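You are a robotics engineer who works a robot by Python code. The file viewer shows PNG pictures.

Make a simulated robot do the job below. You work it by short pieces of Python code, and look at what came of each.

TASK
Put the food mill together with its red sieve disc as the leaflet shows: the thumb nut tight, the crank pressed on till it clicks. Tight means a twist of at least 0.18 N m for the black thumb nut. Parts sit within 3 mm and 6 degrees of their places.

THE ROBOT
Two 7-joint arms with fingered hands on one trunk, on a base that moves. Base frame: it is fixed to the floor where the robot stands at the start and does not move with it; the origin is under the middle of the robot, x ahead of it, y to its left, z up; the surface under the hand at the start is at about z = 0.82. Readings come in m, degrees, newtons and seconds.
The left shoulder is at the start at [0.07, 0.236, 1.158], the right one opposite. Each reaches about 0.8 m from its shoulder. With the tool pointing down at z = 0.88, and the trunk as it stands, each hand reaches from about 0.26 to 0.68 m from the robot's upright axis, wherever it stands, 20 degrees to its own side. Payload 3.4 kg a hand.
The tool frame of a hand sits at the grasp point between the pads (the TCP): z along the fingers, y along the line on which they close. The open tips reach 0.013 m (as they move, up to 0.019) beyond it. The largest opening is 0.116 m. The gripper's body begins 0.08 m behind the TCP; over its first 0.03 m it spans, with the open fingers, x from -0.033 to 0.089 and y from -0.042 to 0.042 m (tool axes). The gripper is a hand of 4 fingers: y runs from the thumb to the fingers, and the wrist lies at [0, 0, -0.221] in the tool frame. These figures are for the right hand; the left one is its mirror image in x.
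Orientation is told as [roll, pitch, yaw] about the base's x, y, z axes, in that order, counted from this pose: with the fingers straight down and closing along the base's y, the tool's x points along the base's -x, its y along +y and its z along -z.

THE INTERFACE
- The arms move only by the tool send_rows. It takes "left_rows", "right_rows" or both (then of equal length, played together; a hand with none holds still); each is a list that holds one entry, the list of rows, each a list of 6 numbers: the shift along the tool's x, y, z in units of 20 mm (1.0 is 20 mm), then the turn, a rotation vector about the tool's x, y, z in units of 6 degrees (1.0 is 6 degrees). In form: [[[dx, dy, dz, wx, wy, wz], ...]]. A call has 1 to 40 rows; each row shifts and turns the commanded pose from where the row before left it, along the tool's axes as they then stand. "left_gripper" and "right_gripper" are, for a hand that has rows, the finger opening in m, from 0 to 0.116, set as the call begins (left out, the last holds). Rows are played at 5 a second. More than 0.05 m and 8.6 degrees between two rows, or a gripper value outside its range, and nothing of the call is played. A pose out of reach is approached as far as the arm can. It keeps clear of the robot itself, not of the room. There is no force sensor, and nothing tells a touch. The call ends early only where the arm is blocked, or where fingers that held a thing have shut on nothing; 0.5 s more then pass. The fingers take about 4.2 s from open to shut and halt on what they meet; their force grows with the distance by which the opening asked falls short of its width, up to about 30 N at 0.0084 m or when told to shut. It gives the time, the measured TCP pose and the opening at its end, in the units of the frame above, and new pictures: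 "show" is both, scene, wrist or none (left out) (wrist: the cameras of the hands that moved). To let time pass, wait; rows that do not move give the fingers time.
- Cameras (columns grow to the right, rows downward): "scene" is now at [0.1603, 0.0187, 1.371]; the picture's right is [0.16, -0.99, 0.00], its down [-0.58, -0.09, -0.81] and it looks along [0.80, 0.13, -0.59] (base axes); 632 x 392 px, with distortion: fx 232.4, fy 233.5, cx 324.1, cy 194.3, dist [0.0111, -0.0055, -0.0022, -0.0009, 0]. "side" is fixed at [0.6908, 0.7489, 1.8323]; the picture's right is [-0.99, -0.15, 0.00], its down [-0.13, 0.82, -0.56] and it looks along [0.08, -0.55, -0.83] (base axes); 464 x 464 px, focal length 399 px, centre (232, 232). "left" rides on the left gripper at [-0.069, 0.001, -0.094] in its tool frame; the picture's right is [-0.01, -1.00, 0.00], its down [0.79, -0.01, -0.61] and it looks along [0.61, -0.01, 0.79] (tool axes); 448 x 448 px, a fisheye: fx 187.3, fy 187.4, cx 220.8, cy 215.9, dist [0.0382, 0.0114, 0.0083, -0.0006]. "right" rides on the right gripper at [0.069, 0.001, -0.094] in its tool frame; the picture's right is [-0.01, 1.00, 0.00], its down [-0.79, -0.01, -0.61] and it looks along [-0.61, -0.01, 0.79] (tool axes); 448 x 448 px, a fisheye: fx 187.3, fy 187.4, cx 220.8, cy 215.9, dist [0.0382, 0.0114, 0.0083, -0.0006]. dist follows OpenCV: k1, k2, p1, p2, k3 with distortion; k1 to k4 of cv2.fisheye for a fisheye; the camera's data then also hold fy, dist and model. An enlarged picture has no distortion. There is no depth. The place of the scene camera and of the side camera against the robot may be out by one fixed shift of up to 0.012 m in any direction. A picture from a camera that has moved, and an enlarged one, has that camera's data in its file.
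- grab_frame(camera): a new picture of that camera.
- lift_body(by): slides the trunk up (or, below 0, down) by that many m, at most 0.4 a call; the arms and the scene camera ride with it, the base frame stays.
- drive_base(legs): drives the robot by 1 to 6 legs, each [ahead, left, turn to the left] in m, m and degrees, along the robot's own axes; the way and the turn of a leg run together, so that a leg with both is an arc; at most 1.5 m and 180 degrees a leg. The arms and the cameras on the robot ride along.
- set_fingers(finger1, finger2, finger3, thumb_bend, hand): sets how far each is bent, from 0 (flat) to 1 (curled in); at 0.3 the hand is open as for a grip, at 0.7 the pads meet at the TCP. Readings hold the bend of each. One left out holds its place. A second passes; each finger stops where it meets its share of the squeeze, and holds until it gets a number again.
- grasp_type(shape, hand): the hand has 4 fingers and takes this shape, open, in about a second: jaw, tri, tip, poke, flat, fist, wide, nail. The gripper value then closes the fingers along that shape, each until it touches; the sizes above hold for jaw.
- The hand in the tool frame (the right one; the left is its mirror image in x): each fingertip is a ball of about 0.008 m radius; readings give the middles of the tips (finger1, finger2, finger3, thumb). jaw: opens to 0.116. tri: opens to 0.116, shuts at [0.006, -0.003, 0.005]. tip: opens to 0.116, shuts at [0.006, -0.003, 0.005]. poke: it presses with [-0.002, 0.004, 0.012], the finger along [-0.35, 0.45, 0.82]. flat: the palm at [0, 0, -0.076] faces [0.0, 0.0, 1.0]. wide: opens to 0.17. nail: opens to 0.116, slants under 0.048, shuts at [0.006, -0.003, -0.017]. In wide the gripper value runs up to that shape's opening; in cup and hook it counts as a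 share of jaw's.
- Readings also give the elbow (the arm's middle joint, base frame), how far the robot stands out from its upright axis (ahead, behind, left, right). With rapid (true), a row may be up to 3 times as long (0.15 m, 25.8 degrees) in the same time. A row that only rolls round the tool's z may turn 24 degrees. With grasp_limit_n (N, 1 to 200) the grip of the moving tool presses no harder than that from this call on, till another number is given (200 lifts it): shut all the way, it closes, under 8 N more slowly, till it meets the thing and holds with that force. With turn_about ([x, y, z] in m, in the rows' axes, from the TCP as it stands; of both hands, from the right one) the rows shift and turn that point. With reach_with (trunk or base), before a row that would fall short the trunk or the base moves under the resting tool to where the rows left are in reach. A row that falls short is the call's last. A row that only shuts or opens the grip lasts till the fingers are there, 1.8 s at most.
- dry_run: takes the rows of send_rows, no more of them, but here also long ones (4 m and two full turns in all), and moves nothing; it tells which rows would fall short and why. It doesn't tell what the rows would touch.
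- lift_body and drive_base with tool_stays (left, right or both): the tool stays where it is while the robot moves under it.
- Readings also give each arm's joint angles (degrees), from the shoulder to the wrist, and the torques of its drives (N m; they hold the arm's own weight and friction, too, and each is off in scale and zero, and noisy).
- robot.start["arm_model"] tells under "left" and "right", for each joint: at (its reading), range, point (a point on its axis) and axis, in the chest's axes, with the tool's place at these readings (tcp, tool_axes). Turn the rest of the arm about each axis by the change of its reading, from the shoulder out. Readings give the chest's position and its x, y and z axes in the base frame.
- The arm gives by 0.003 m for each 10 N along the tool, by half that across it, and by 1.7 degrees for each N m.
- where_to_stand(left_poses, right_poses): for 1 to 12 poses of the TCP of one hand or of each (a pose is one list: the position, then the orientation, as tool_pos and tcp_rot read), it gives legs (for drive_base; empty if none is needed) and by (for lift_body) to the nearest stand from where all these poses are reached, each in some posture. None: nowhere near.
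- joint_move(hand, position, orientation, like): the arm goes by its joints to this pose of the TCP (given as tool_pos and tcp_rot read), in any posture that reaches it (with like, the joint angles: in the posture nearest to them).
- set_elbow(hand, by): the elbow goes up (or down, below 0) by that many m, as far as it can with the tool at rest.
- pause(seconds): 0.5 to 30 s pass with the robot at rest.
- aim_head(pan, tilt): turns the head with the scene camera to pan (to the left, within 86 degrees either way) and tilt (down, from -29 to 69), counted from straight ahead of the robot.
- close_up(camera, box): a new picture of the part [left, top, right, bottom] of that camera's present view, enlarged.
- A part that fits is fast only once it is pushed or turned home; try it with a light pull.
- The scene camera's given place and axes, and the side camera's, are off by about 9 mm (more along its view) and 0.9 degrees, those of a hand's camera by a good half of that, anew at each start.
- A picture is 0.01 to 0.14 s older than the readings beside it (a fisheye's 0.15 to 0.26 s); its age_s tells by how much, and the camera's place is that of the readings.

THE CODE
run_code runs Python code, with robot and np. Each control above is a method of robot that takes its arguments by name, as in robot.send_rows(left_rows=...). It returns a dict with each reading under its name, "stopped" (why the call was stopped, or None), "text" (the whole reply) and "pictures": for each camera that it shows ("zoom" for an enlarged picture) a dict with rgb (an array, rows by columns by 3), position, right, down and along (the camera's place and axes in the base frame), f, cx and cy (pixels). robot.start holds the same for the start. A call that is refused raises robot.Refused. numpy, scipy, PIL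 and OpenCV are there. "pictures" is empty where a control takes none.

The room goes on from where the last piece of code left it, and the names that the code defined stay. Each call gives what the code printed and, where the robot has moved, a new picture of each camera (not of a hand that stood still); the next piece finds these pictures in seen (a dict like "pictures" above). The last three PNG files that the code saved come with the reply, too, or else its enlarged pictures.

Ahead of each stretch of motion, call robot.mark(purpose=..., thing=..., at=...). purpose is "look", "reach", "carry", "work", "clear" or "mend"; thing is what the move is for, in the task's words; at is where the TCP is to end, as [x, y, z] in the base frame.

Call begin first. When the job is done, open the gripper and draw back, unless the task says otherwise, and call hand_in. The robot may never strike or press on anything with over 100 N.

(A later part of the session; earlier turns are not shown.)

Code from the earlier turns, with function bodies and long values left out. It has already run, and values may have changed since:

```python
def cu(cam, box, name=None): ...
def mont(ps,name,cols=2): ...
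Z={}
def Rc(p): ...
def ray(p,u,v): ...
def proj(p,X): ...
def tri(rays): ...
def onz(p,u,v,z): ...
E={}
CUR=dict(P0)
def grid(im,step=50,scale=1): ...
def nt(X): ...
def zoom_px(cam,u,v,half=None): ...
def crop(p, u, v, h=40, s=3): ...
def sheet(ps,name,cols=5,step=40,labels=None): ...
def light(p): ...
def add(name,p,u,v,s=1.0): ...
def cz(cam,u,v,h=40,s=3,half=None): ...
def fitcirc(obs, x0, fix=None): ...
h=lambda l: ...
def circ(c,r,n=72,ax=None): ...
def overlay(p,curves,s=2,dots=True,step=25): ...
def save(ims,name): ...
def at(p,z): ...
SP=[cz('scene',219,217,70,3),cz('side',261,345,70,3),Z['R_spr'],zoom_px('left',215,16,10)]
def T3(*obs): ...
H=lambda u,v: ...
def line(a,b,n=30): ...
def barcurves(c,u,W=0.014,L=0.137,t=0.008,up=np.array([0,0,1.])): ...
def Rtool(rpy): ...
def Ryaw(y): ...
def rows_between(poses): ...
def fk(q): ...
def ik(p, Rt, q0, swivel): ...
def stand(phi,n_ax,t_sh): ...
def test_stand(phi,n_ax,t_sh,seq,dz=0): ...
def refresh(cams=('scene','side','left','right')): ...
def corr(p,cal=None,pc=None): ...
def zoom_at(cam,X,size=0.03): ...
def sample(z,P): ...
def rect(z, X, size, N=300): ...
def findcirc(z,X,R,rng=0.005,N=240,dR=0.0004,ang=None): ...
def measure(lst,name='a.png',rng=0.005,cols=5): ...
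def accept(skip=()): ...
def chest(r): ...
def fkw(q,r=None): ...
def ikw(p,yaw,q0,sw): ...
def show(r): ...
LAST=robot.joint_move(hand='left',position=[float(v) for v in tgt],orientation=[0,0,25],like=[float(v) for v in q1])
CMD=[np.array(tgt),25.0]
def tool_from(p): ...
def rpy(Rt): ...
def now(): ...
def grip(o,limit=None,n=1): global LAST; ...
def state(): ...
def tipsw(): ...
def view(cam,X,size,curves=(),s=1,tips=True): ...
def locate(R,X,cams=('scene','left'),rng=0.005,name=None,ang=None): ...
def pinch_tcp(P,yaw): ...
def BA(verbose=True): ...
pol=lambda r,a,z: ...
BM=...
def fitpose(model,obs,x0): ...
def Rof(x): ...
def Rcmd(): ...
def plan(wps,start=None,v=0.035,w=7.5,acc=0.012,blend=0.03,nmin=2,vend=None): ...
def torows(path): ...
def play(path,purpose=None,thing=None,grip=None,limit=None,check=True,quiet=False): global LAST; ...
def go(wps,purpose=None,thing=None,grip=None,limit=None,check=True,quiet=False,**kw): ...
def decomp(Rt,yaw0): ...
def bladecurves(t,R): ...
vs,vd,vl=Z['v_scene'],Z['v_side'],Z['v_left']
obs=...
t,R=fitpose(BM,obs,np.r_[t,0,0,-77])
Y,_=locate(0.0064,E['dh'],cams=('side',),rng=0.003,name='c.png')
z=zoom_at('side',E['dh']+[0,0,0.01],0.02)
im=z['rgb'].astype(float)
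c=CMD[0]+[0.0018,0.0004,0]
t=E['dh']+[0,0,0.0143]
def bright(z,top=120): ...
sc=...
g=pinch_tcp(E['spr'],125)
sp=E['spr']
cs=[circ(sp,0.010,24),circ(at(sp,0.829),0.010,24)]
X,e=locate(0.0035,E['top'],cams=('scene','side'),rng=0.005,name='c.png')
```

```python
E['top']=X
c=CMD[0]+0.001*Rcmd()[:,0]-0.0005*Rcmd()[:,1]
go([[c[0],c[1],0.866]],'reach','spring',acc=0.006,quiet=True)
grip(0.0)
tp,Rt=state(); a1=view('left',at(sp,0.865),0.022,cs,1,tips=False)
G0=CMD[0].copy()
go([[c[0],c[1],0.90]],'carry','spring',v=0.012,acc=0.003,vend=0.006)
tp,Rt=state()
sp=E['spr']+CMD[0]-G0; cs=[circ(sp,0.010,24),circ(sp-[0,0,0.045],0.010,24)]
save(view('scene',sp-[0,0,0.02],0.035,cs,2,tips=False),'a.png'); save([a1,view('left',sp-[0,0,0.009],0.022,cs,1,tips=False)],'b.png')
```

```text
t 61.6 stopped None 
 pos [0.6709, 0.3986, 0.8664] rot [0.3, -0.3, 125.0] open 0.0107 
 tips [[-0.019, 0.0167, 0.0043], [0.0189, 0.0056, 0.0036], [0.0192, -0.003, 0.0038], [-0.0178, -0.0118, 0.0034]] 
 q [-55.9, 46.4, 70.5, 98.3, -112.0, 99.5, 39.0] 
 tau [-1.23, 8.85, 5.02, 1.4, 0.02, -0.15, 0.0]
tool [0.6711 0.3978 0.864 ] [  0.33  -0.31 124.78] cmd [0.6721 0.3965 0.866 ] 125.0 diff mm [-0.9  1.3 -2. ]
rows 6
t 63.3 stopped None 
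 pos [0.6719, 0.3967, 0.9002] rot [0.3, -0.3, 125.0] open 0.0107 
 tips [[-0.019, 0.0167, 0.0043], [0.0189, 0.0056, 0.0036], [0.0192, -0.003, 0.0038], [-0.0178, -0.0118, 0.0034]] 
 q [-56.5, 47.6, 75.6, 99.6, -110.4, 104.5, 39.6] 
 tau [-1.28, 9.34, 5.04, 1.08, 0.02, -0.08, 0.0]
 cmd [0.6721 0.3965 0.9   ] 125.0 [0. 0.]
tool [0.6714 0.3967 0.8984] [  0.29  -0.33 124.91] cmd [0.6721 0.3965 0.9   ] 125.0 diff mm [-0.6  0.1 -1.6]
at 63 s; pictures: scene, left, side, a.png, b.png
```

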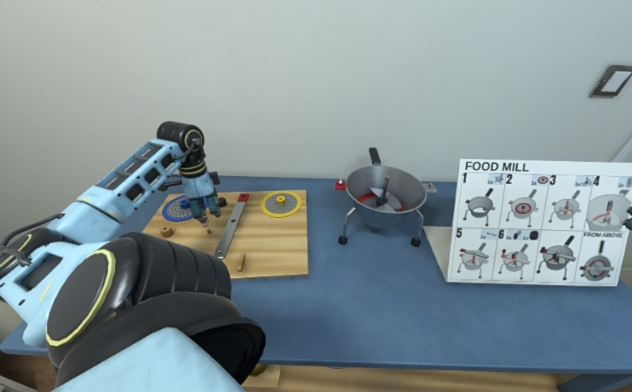

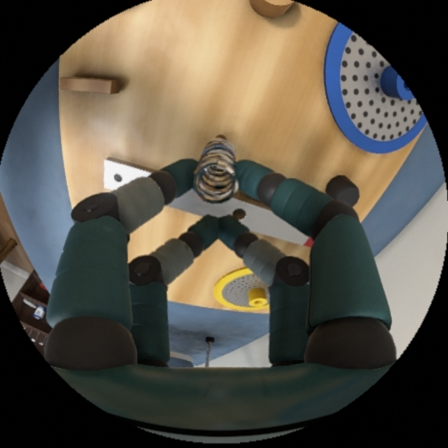

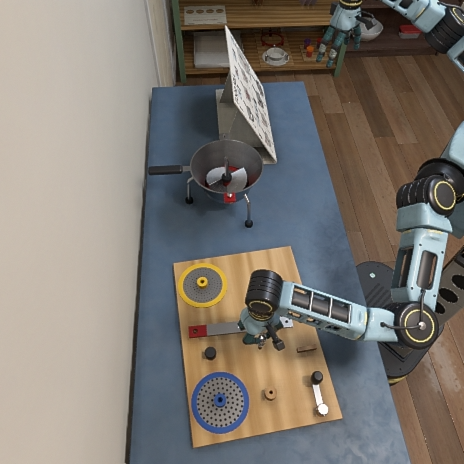

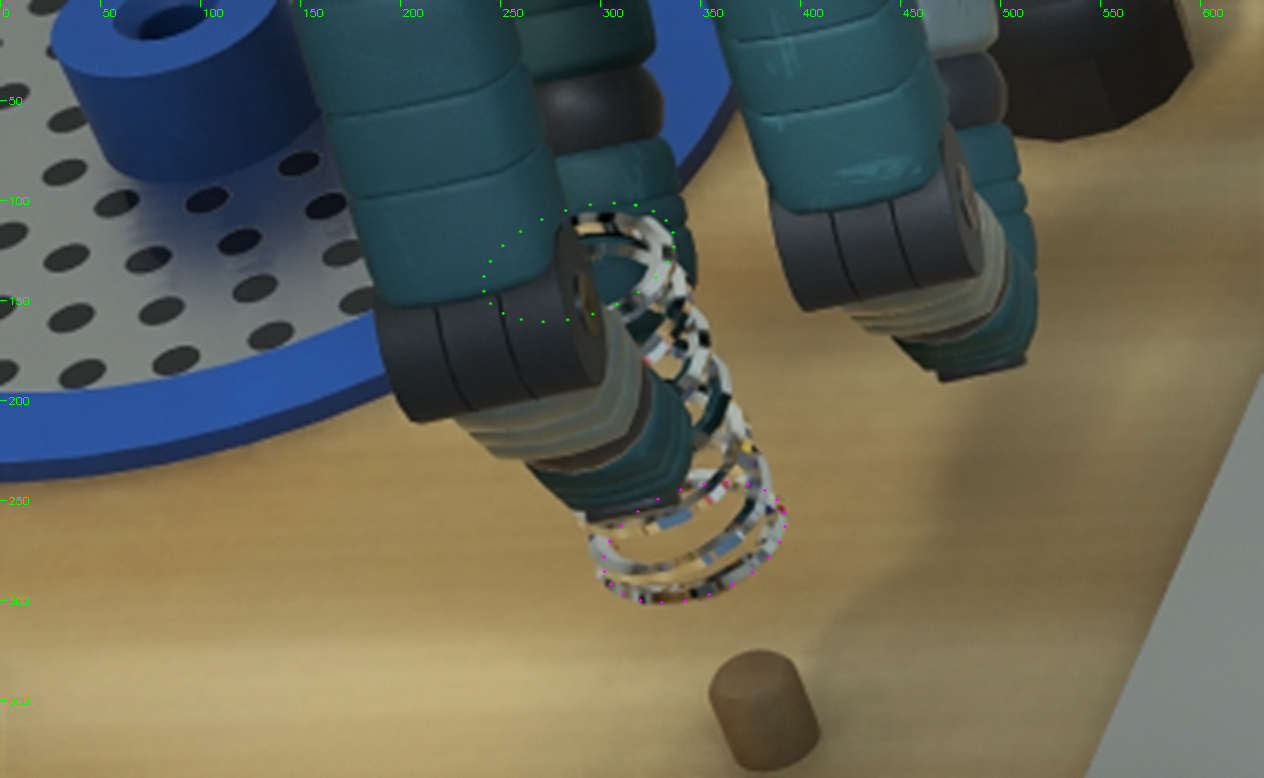

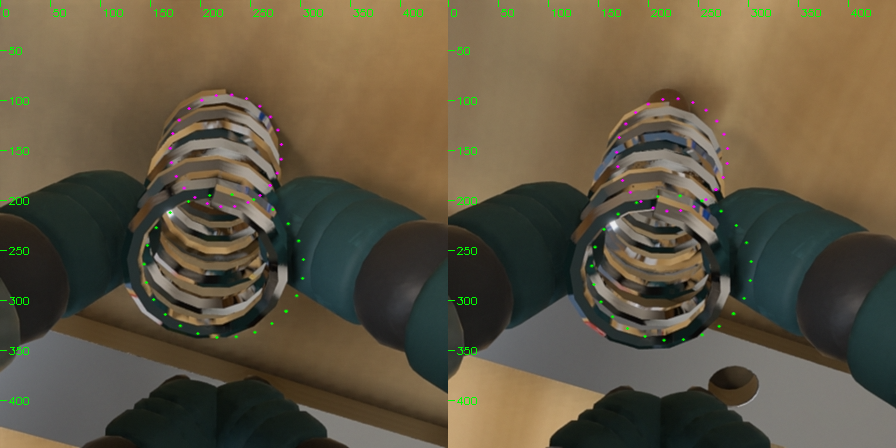

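```python
o3=[72,-1.2,0]; Rg=Rof(np.r_[0,0,0,o3]); SP_b=np.array([-0.0195,0.0015,0.037])
pg=E['top']+[0,0,0.007]-Rg@SP_b
go([[0.69,0.33,1.02,118],[pg[0]-0.03,pg[1]+0.10,1.085,80],[pg[0],pg[1],1.075,*o3],[*pg]],'carry','spring',v=0.04,acc=0.01,blend=[0.06,0.05,0.015],vend=0.005)
tp,Rt=state()
b=CMD[0]+Rcmd()@SP_b; cs=[circ(b+[0,0,0.045],0.010,24),circ(b,0.010,24),circ(E['top'],0.0035,12)]
save(view('scene',b+[0,0,0.012],0.025,cs,2,tips=False),'a.png'); save([view('left',b+[0,0,0.035],0.018,cs,2,tips=False)],'b.png'); save(view('side',b+[0,0,0.012],0.025,cs,2,tips=False),'c.png')
```

```text
rows 21
t 68.0 stopped None 
 pos [0.8212, -0.0816, 1.0543] rot [1.6, -0.3, 72.1] open 0.0107 
 tips [[-0.019, 0.0167, 0.0043], [0.0189, 0.0056, 0.0036], [0.0192, -0.003, 0.0038], [-0.0195, -0.0133, 0.0036]] 
 q [-59.5, 143.5, 53.7, 54.4, -60.4, 92.4, 29.6] 
 tau [10.81, 2.51, 3.59, -2.61, 0.0, -0.17, 0.03]
 cmd [ 0.8191 -0.0806  1.0535] 72.0 [-1.2  0. ]
tool [ 0.8214 -0.0795  1.0521] [ 1.55 -0.23 71.92] cmd [ 0.8191 -0.0806  1.0535] 72.0 diff mm [ 2.4  1.  -1.3]
at 68 s; pictures: scene, left, side, a.png, b.png, c.png
```

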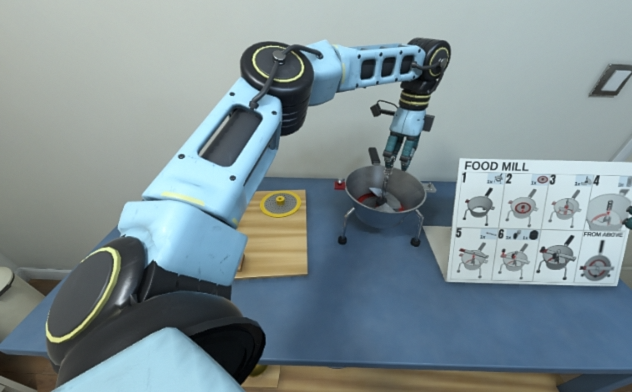

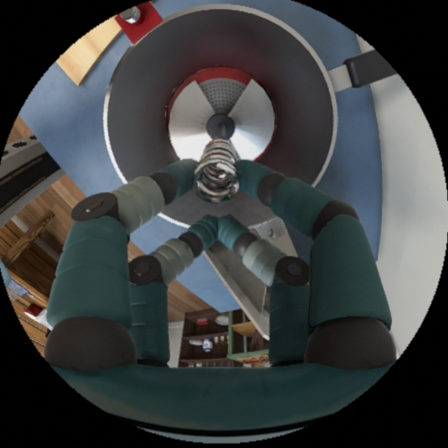

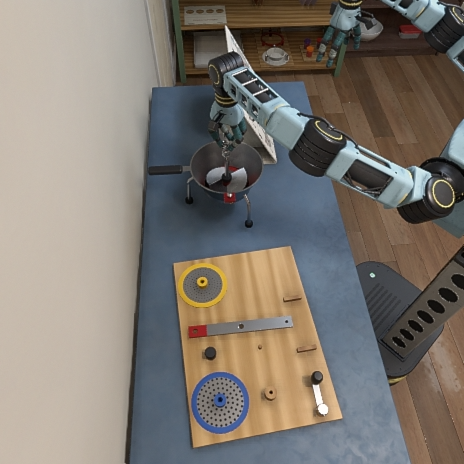

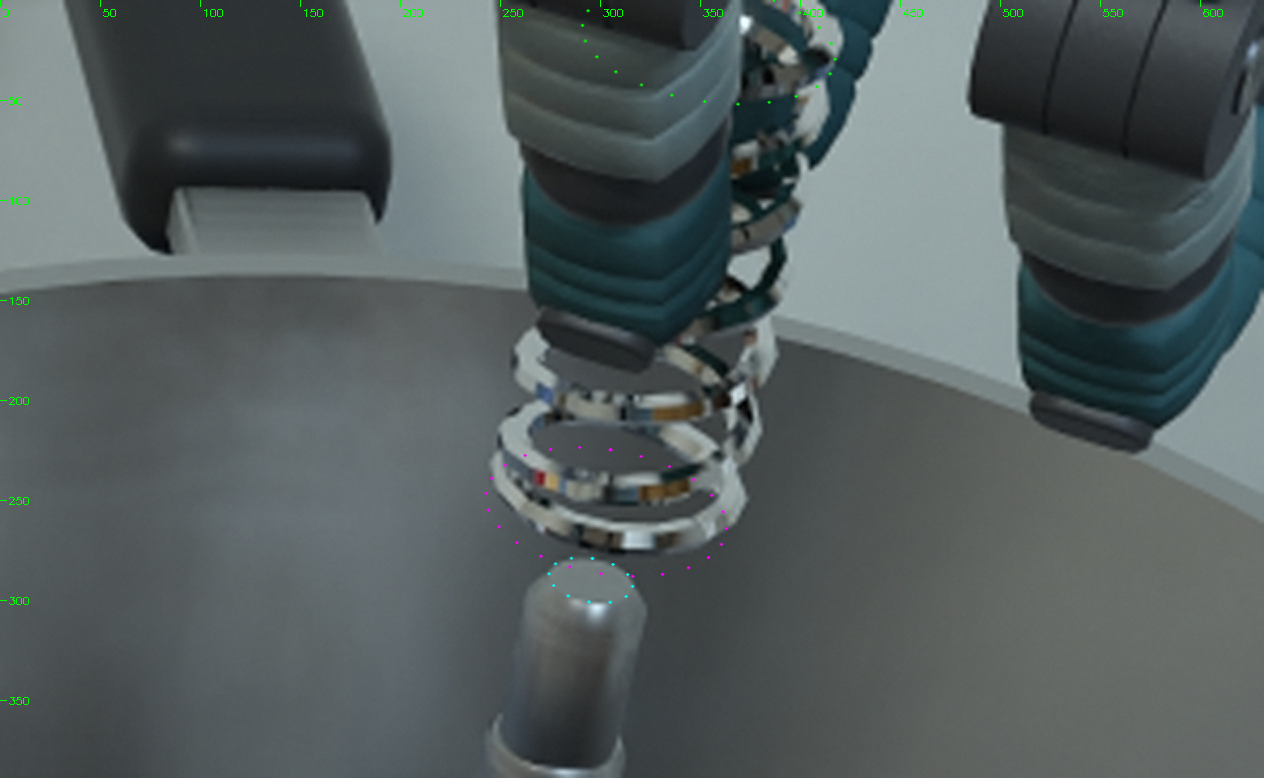

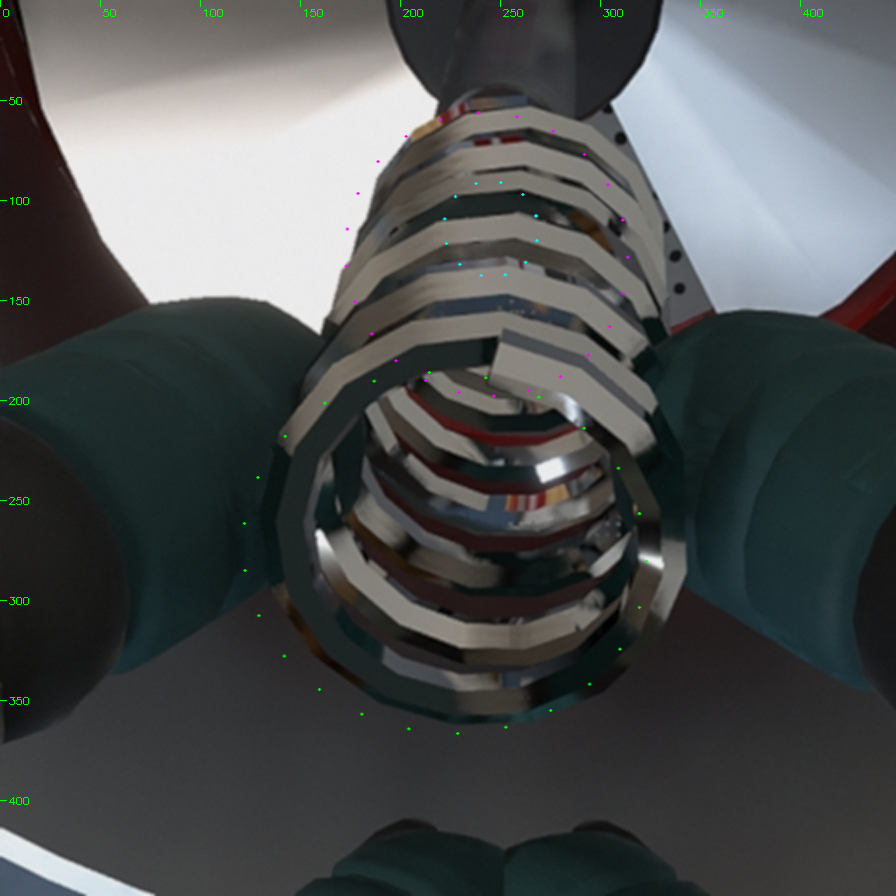

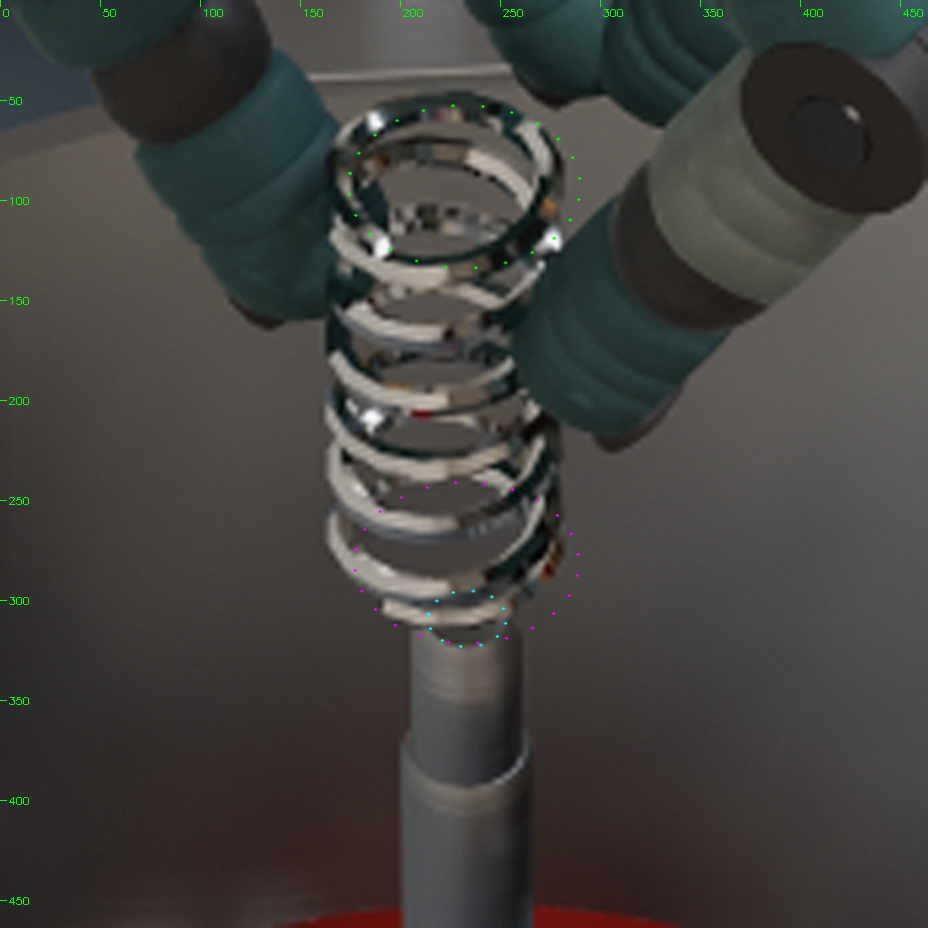

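```python
vs,vd,vl=Z['v_scene'],Z['v_side'],Z['v_left']
B_,e=T3((vs,H(618,486)),(vd,H(446,551))); print(B_,e,B_-E['top'])
c=CMD[0].copy(); c[:2]+=(E['top']-B_)[:2]
zend=c[2]-(B_[2]-(E['top'][2]-0.0807))
print(c,zend)
go([[c[0],c[1],c[2]-0.005],[c[0],c[1],c[2]-0.04]],'carry','spring',v=0.008,acc=0.002,blend=0.002,vend=0.004)
tp,Rt=state()
b=E['top']+[0,0,B_[2]-E['top'][2]-0.04]; cs=[circ(b+[0,0,0.045],0.010,24),circ(b,0.010,24),circ(E['top'],0.0035,12)]
save(view('scene',b+[0,0,0.005],0.035,cs,2,tips=False),'a.png'); save([view('left',b+[0,0,0.035],0.018,cs,1,tips=False),view('side',b+[0,0,0.005],0.035,cs,1,tips=False)],'b.png')
```

```text
[ 0.8249 -0.0618  1.0175] [0.0004, 0.0004] [ 0.002  -0.0005  0.008 ]
[ 0.8171 -0.0801  1.0535] 0.9647374831092153
rows 8
t 70.0 stopped None 
 pos [0.8185, -0.0788, 1.0119] rot [1.6, -0.2, 72.1] open 0.0107 
 tips [[-0.019, 0.0167, 0.0043], [0.0189, 0.0056, 0.0036], [0.0192, -0.003, 0.0038], [-0.0195, -0.0133, 0.0036]] 
 q [-61.5, 141.3, 51.8, 59.6, -60.9, 86.7, 31.5] 
 tau [10.6, 3.76, 3.87, -3.06, 0.05, -0.21, 0.01]
 cmd [ 0.8171 -0.0801  1.0135] 72.0 [-1.2  0. ]
tool [ 0.8194 -0.0793  1.0105] [ 1.54 -0.16 71.96] cmd [ 0.8171 -0.0801  1.0135] 72.0 diff mm [ 2.3  0.8 -2.9]
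at 70 s; pictures: scene, left, side, a.png, b.png
```

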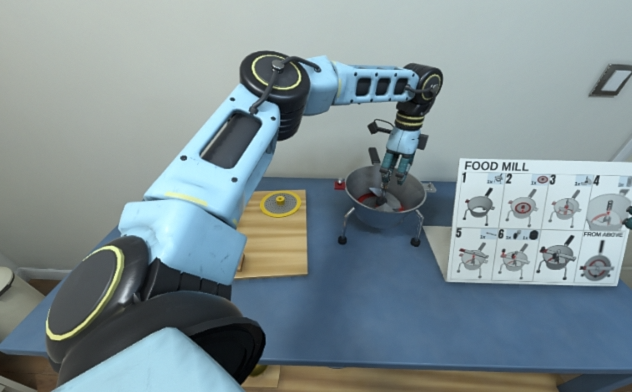

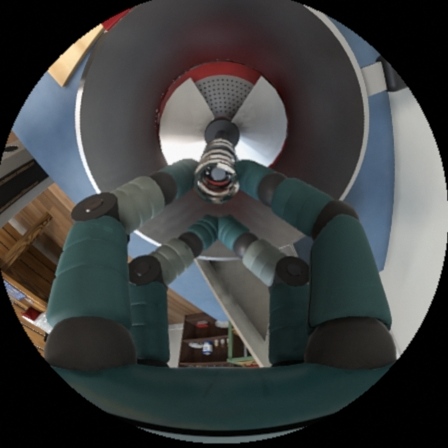

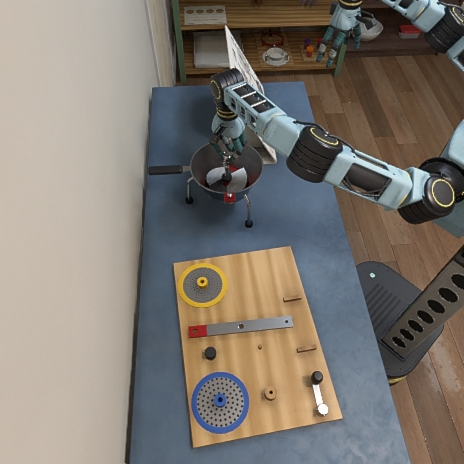

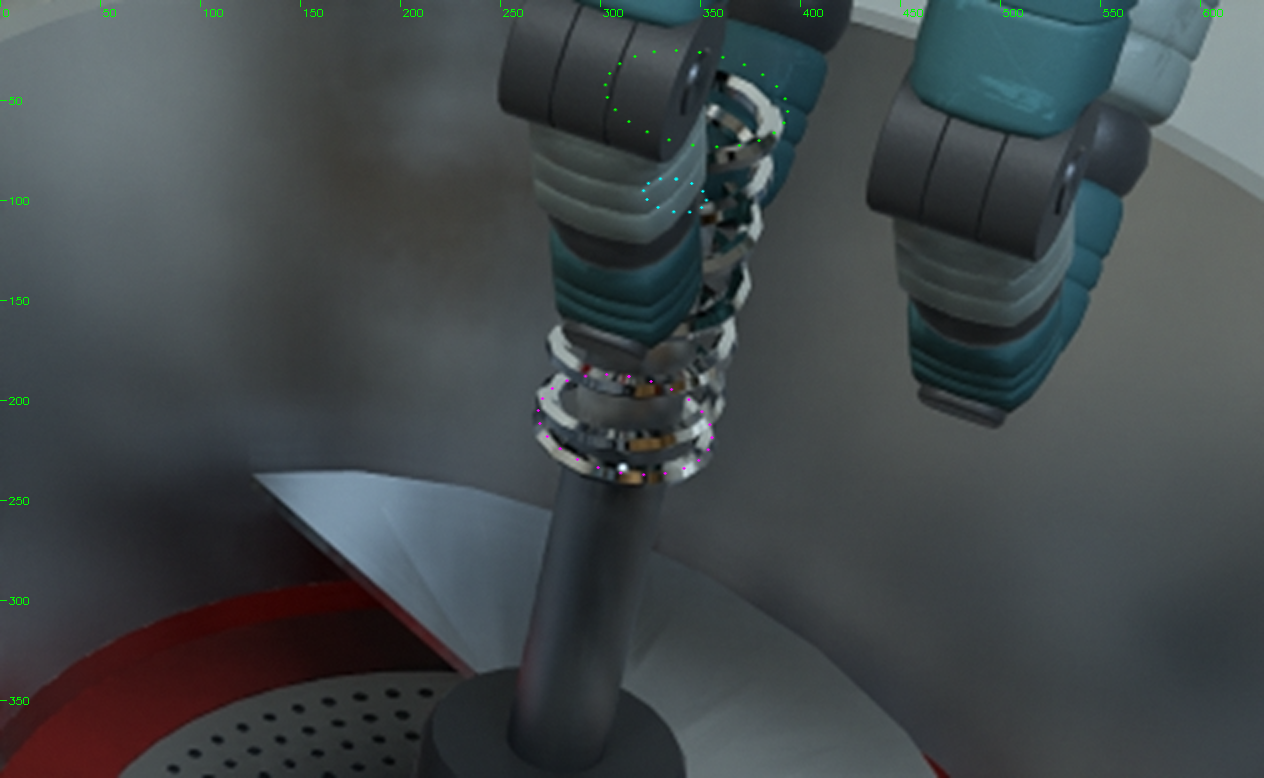

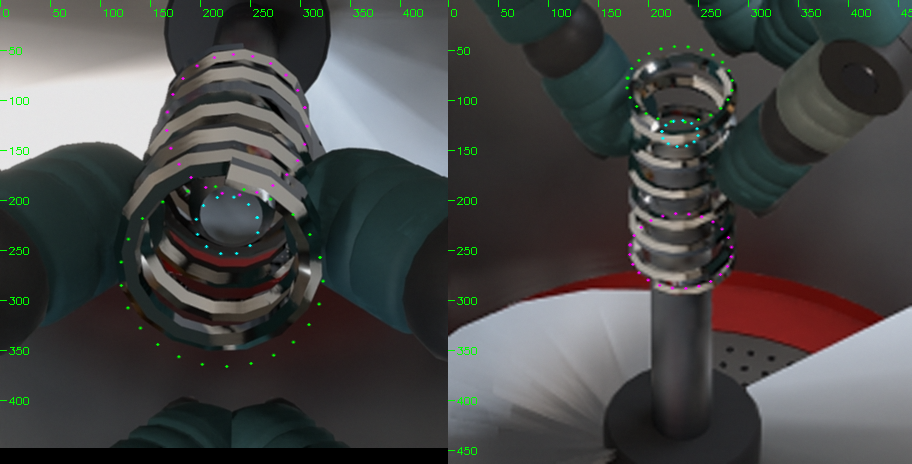

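```python
go([[c[0],c[1],0.9665]],'carry','spring',v=0.012,acc=0.005,vend=0.003,quiet=True)
robot.mark(purpose='clear',thing='spring',at=[float(v) for v in CMD[0]])
grip(0.042)
u=(E['h_red']-E['h_end']); u[2]=0; u/=np.linalg.norm(u); BARA=np.degrees(np.arctan2(u[1],u[0])); print(BARA)
m=E['h_mid']
go([[CMD[0][0],CMD[0][1],1.06,72,0,0],[m[0],m[1],0.97,BARA],[m[0],m[1],0.862]],'reach','bar',v=0.04,acc=0.01,blend=[0.03,0.06],vend=0.005)
tp,Rt=state()
cs=barcurves(m,u,W=0.0142,L=0.136,t=0.007)
save(view('scene',m+[0,0,0.012],0.04,cs,2),'a.png'); save(view('left',m+[0,0,0.012],0.035,cs,2),'b.png')
b=E['top']-[0,0,0.0807]
save([view('scene',E['h_end']-0.012*u,0.015,cs,1,tips=False),view('side',b+[0,0,0.03],0.04,[circ(b,0.01,24),circ(b+[0,0,0.045],0.01,24),circ(E['top'],0.0035,12)],1,tips=False)],'c.png')
```

```text
t 73.0 stopped None 
 pos [0.8192, -0.0786, 0.9654] rot [1.6, -0.2, 72.1] open 0.042 
 tips [[-0.0188, 0.0292, 0.0047], [0.0188, 0.0288, 0.0048], [0.0192, -0.0265, 0.0048], [-0.0192, -0.0288, 0.0051]] 
 q [-66.1, 139.6, 52.4, 62.4, -63.3, 81.6, 32.9] 
 tau [10.63, 2.78, 4.11, -2.77, 0.01, -0.12, 0.0]
15.270256773305242
rows 22
t 77.9 stopped None 
 pos [0.7159, 0.3682, 0.8626] rot [0.3, 0.2, 15.5] open 0.0415 
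 tips [[-0.0191, 0.0286, 0.0054], [0.0188, 0.0288, 0.0048], [0.0189, -0.0291, 0.0047], [-0.0192, -0.0288, 0.0051]] 
 q [-46.7, 53.4, 61.9, 93.1, -114.2, 99.5, -66.6] 
 tau [0.56, 11.68, 4.54, 1.36, 0.01, -0.23, -0.01]
 cmd [0.7152 0.367  0.862 ] 15.3 [0. 0.]
tool [0.7151 0.367  0.8611] [ 0.29  0.05 15.39] cmd [0.7152 0.367  0.862 ] 15.27 diff mm [-0.1 -0.1 -0.9]
at 78 s; pictures: scene, left, side, a.png, b.png, c.png
```

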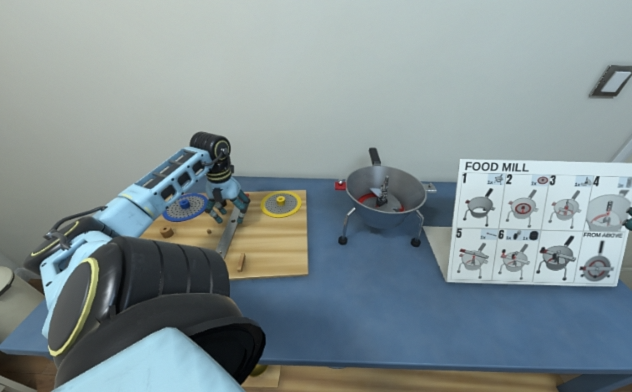

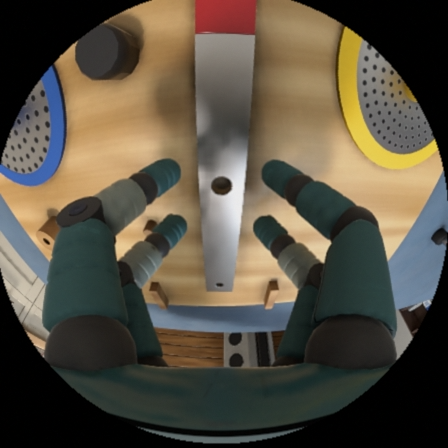

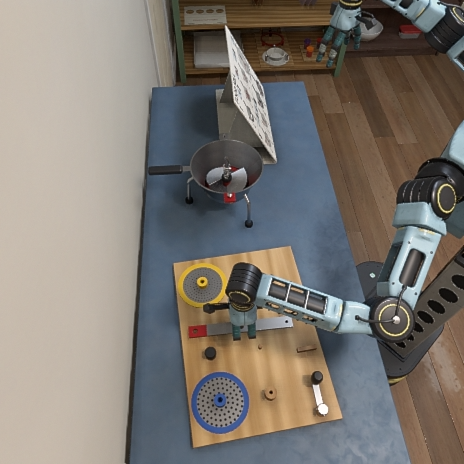

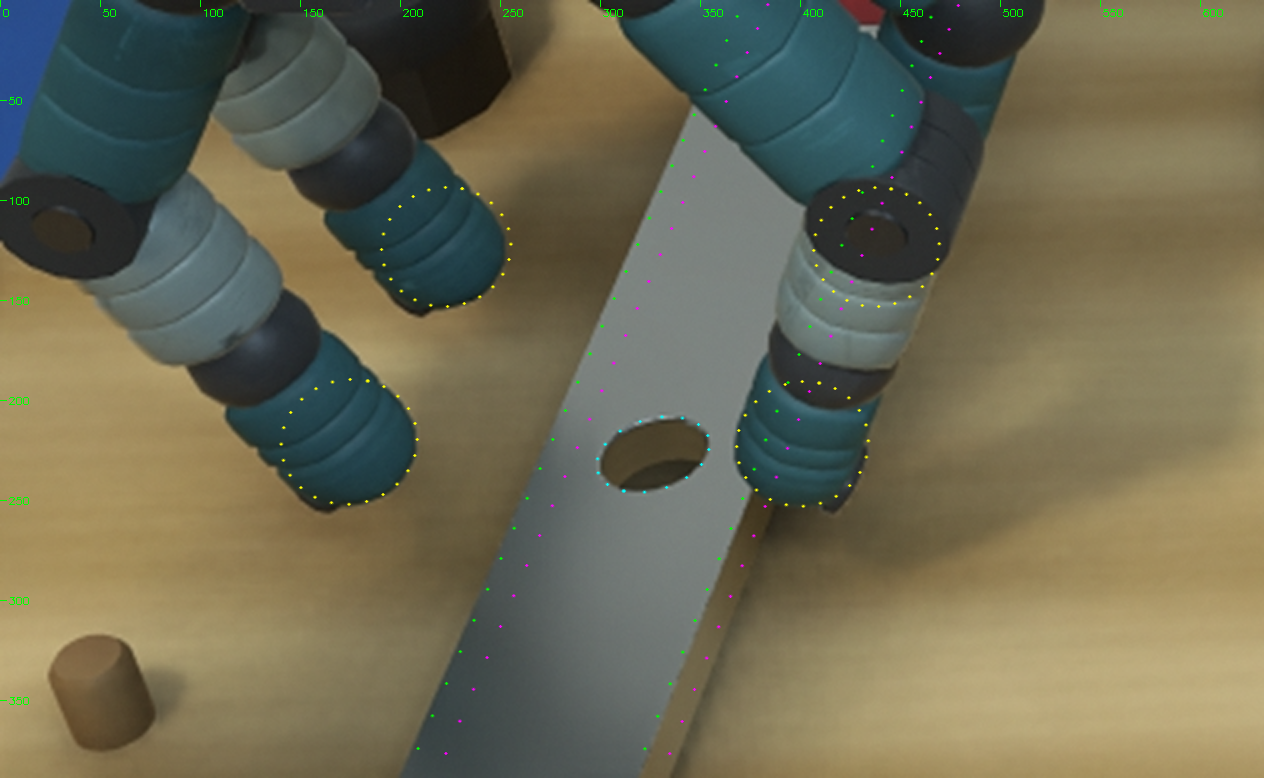

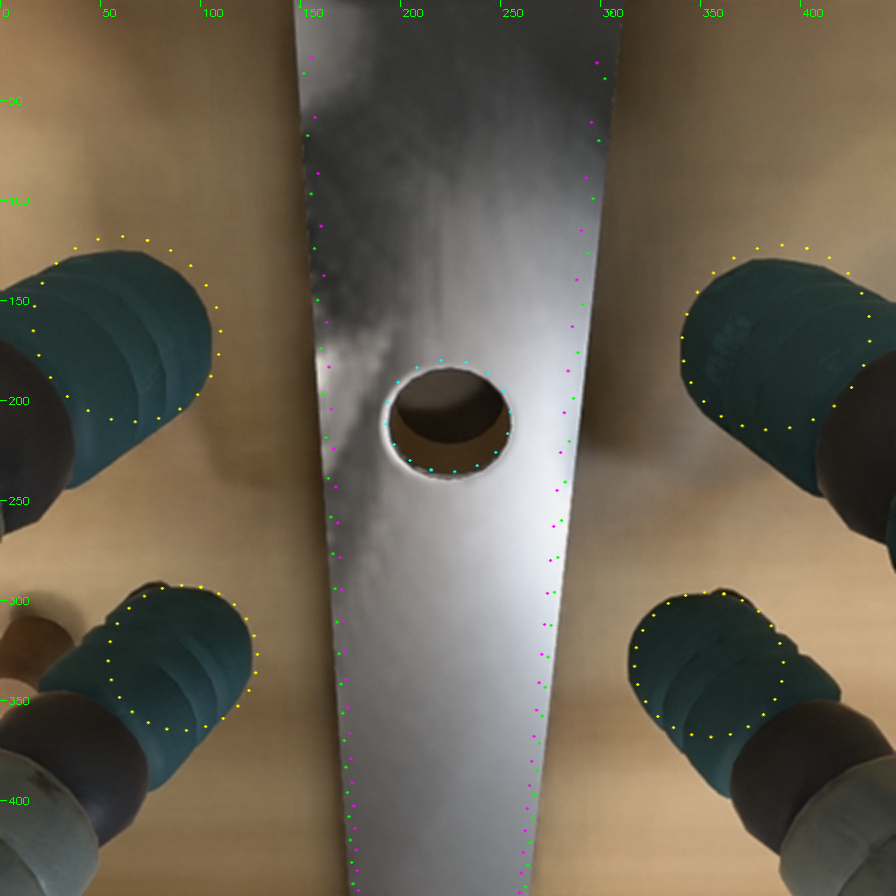

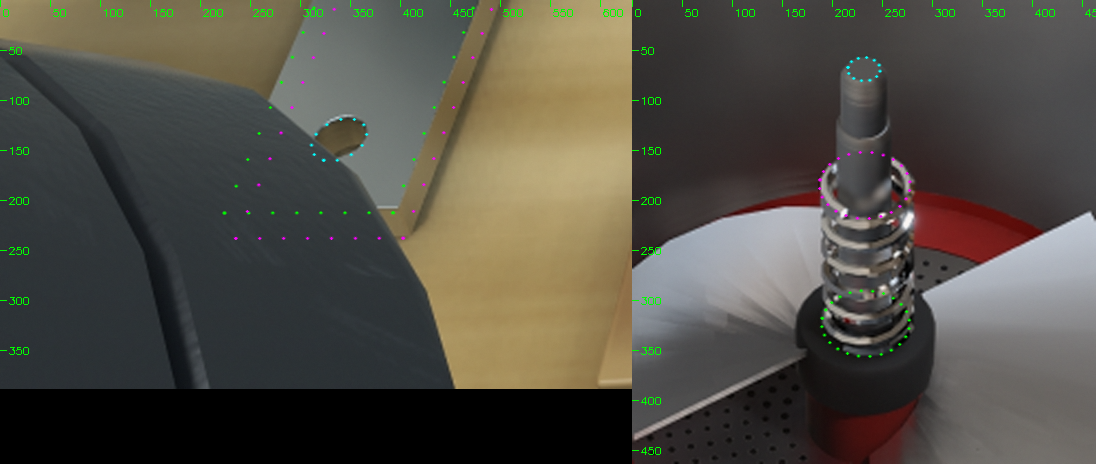

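```python
go([[CMD[0][0]-0.0003,CMD[0][1]-0.0003,0.8413]],'reach','bar',acc=0.006,vend=0.003)
grip(0.0)
G0=CMD[0].copy()
go([[CMD[0][0],CMD[0][1],0.865]],'carry','bar',v=0.008,acc=0.002,vend=0.005)
tp,Rt=state()
m=E['h_mid']+CMD[0]-G0
cs=barcurves(m,u,W=0.015,L=0.135,t=0.008)
save(view('scene',m+[0,0,0.012],0.075,cs,2,tips=False),'a.png'); save(view('left',m+[0,0,0.0],0.03,cs,2,tips=False),'b.png')
```

```text
rows 5
t 79.5 stopped None 
 pos [0.7156, 0.3678, 0.8426] rot [0.2, -0.1, 15.5] open 0.0415 
 tips [[-0.0191, 0.0286, 0.0054], [0.0188, 0.0288, 0.0048], [0.0188, -0.0277, 0.004], [-0.0192, -0.0288, 0.0051]] 
 q [-46.3, 53.0, 59.0, 91.8, -114.8, 96.4, -67.1] 
 tau [-0.28, 9.87, 3.15, 0.85, 0.06, -0.31, 0.02]
 cmd [0.7149 0.3667 0.8413] 15.3 [0. 0.]
t 81.5 stopped None 
 pos [0.7154, 0.3661, 0.8471] rot [0.6, -0.3, 15.6] open 0.0209 
 tips [[-0.0195, 0.0143, 0.0034], [0.0187, -0.0033, -0.0063], [0.0182, -0.0113, 0.0009], [-0.0185, -0.0122, 0.0009]] 
 q [-46.4, 53.2, 59.2, 91.9, -114.9, 96.6, -66.7] 
 tau [-0.98, 6.68, 1.63, -0.04, 0.41, -0.18, -0.19]
rows 6
t 83.3 stopped None 
 pos [0.7141, 0.3677, 0.8657] rot [0.2, 0.2, 15.2] open 0.0211 
 tips [[-0.0193, 0.0161, 0.0029], [0.0194, -0.0037, -0.0049], [0.0182, -0.0113, 0.0009], [-0.0185, -0.0122, 0.0009]] 
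 q [-47.0, 53.5, 62.6, 93.3, -113.9, 100.0, -66.9] 
 tau [0.09, 11.18, 5.2, 1.94, -0.01, -0.1, 0.02]
 cmd [0.7149 0.3667 0.865 ] 15.3 [0. 0.]
tool [0.7153 0.3669 0.8636] [ 0.09  0.12 15.19] cmd [0.7149 0.3667 0.865 ] 15.27 diff mm [ 0.4  0.1 -1.4]
at 83 s; pictures: scene, left, side, a.png, b.png
```

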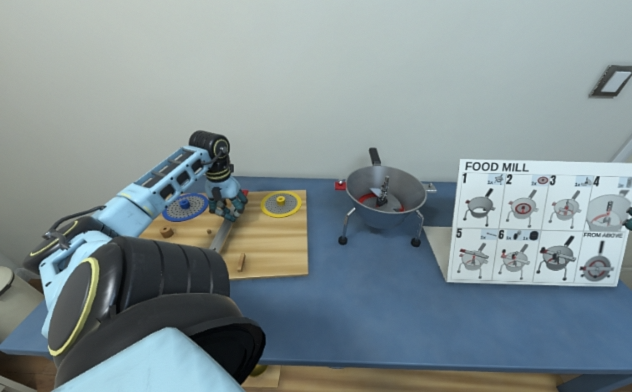

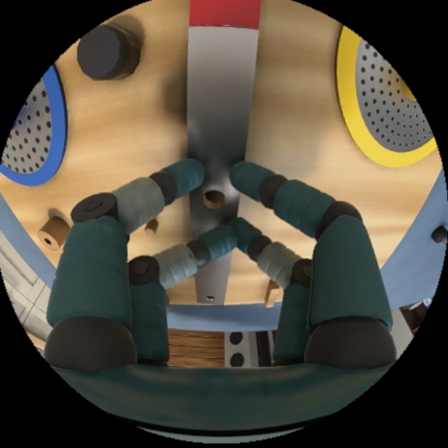

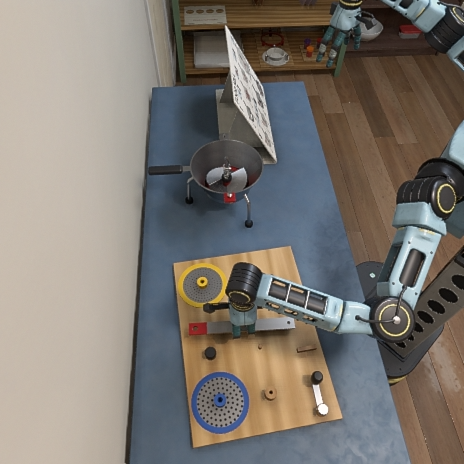

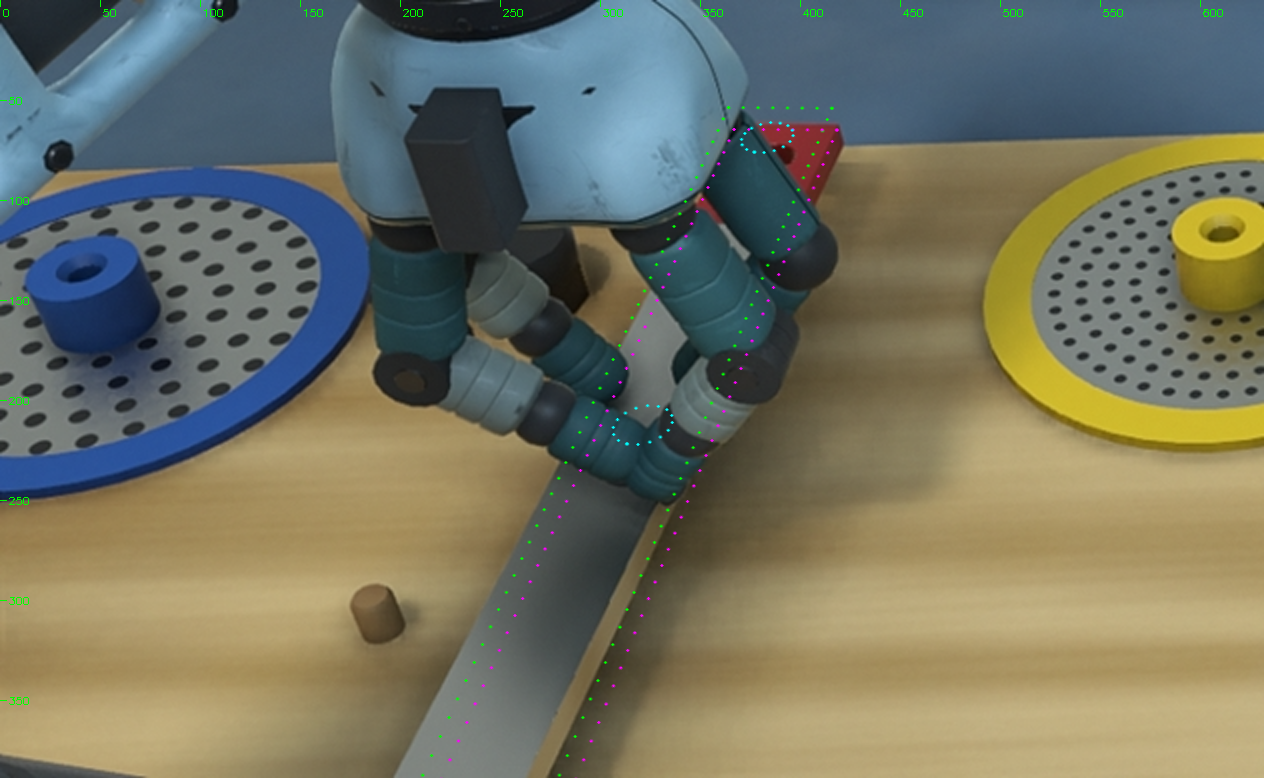

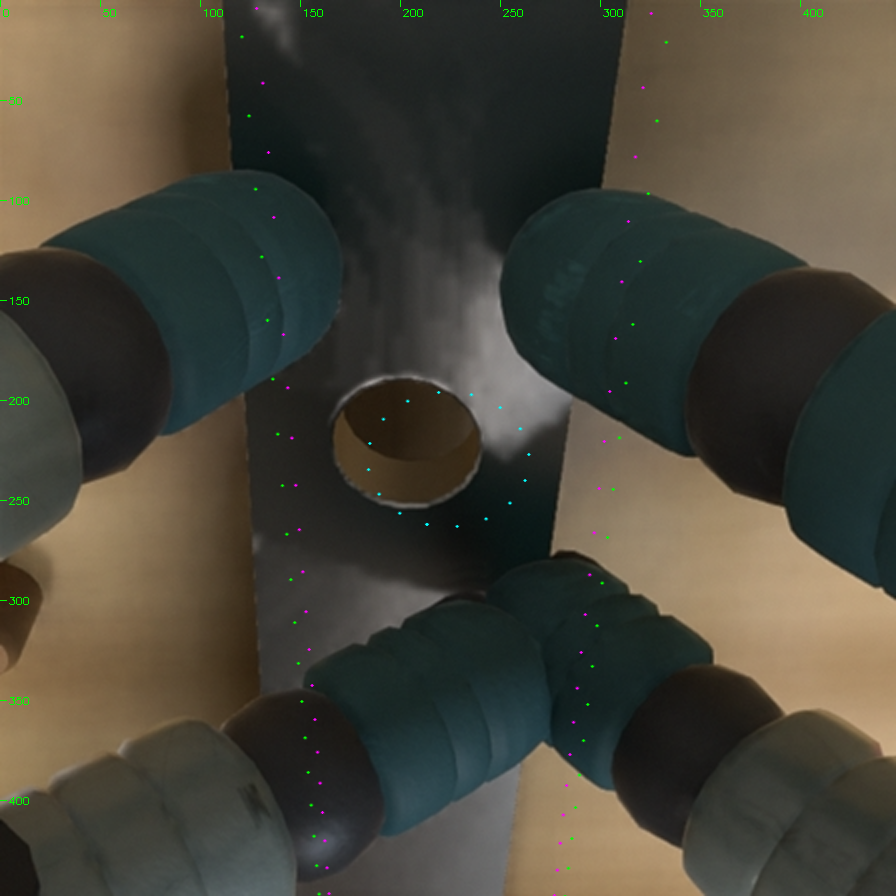

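```python
print(LAST['left_bend'])
save(view('scene',m+[0,0,0.0],0.028,(),2,tips=True),'a.png')
save([view('side',m+0.12*u,0.025,cs,1,tips=False),view('side',m-0.12*u,0.025,cs,1,tips=False),view('side',m,0.035,cs,1,tips=False)],'b.png')
X1,e1=locate(0.007,m+0.12*u-[0,0,0.004],cams=('side','scene'),rng=0.008,name='c.png'); print(X1,e1)
X2,e2=locate(0.0044,m-0.12*u-[0,-0.005,0.004],cams=('side','left'),rng=0.01,name='c.png'); print(X2,e2)
```

```text
[0.65, 0.77, 0.69, 0.63]
   side [0.8292 0.3985 0.8553] 6.8
   scene [0.8294 0.4054 0.8553] 6.8
[0.8271 0.4013 0.8594] [0.002, 0.002]
   side [0.5952 0.3458 0.8553] 4.5
   left [0.5984 0.3447 0.8553] 4.2
[0.595  0.3444 0.8533] [0.0005, 0.0005]
at 83 s; pictures: a.png, b.png, c.png
```

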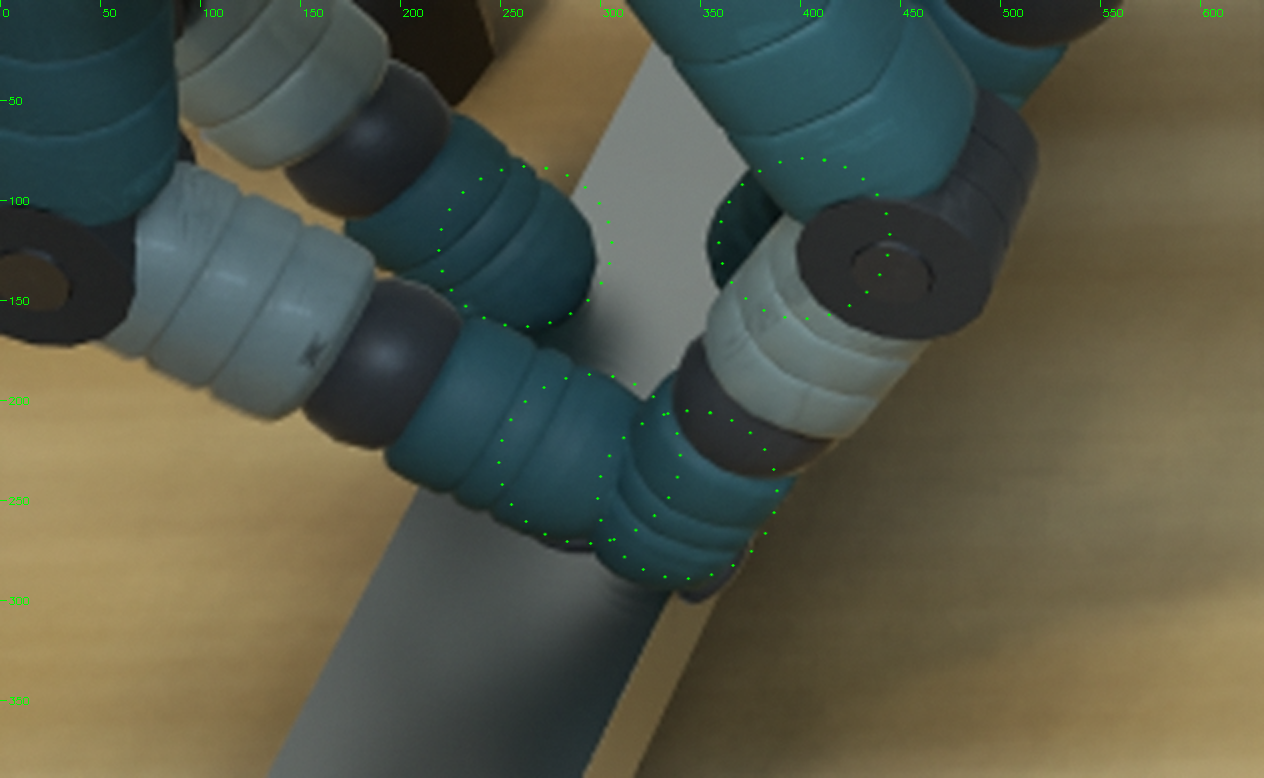

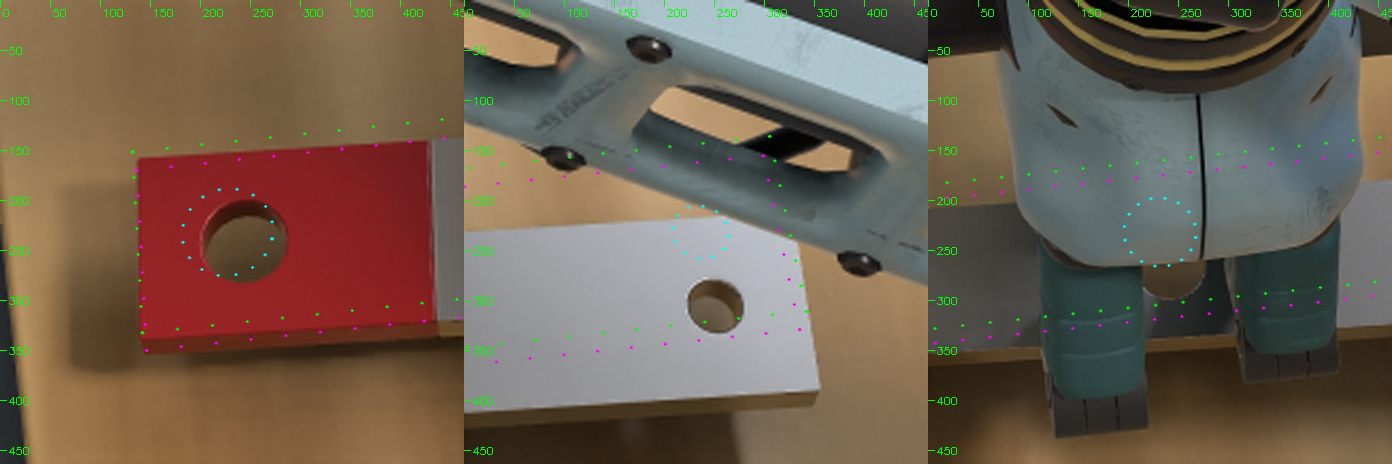

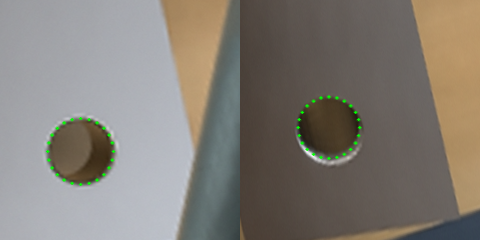

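```python
go([[CMD[0][0],CMD[0][1],0.847]],'mend','bar',v=0.008,acc=0.003,quiet=True)
grip(0.044)
tp,Rt=state()
m0=E['h_mid']
Xr,e=locate(0.0068,E['h_red'],cams=('side',),rng=0.008); 
Xe,e=locate(0.0044,E['h_end']+[-0.004,0.009,0],cams=('side',),rng=0.008,name='c.png')
Xm,e=locate(0.0069,(Xr+Xe)/2,cams=('left',),rng=0.005)
m=(Xr+Xe)/2; u=(Xr-Xe)/np.linalg.norm(Xr-Xe); BARA=np.degrees(np.arctan2(u[1],u[0])); print(m,np.linalg.norm(Xr-Xe),BARA)
cs=barcurves(m,u,W=0.015,L=0.135,t=0.008)
save(view('scene',m+[0,0,0.005],0.035,cs,2),'a.png'); save(view('left',m+[0,0,0.0],0.033,cs,2),'b.png')
```

```text
t 86.0 stopped None 
 pos [0.7163, 0.3676, 0.8462] rot [0.2, 0.2, 15.4] open 0.0449 
 tips [[-0.0184, 0.0309, 0.0046], [0.0187, 0.031, 0.0046], [0.0185, -0.0314, 0.0048], [-0.0179, -0.0295, 0.0034]] 
 q [-46.6, 53.3, 59.6, 91.8, -114.3, 97.0, -67.2] 
 tau [0.6, 11.54, 4.74, 1.4, 0.06, -0.22, -0.01]
tool [0.7161 0.3678 0.8464] [ 0.21  0.17 15.14] cmd [0.7149 0.3667 0.847 ] 15.27 diff mm [ 1.2  1.1 -0.6]
   side [0.8313 0.3961 0.8356] 6.8
   side [0.5965 0.3447 0.8357] 4.4
   left [0.712  0.3693 0.8356] 7.3
[0.7139 0.3704 0.8356] 0.2403669073359554 12.345744286982125
at 86 s; pictures: scene, left, side, c.png, a.png, b.png
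```

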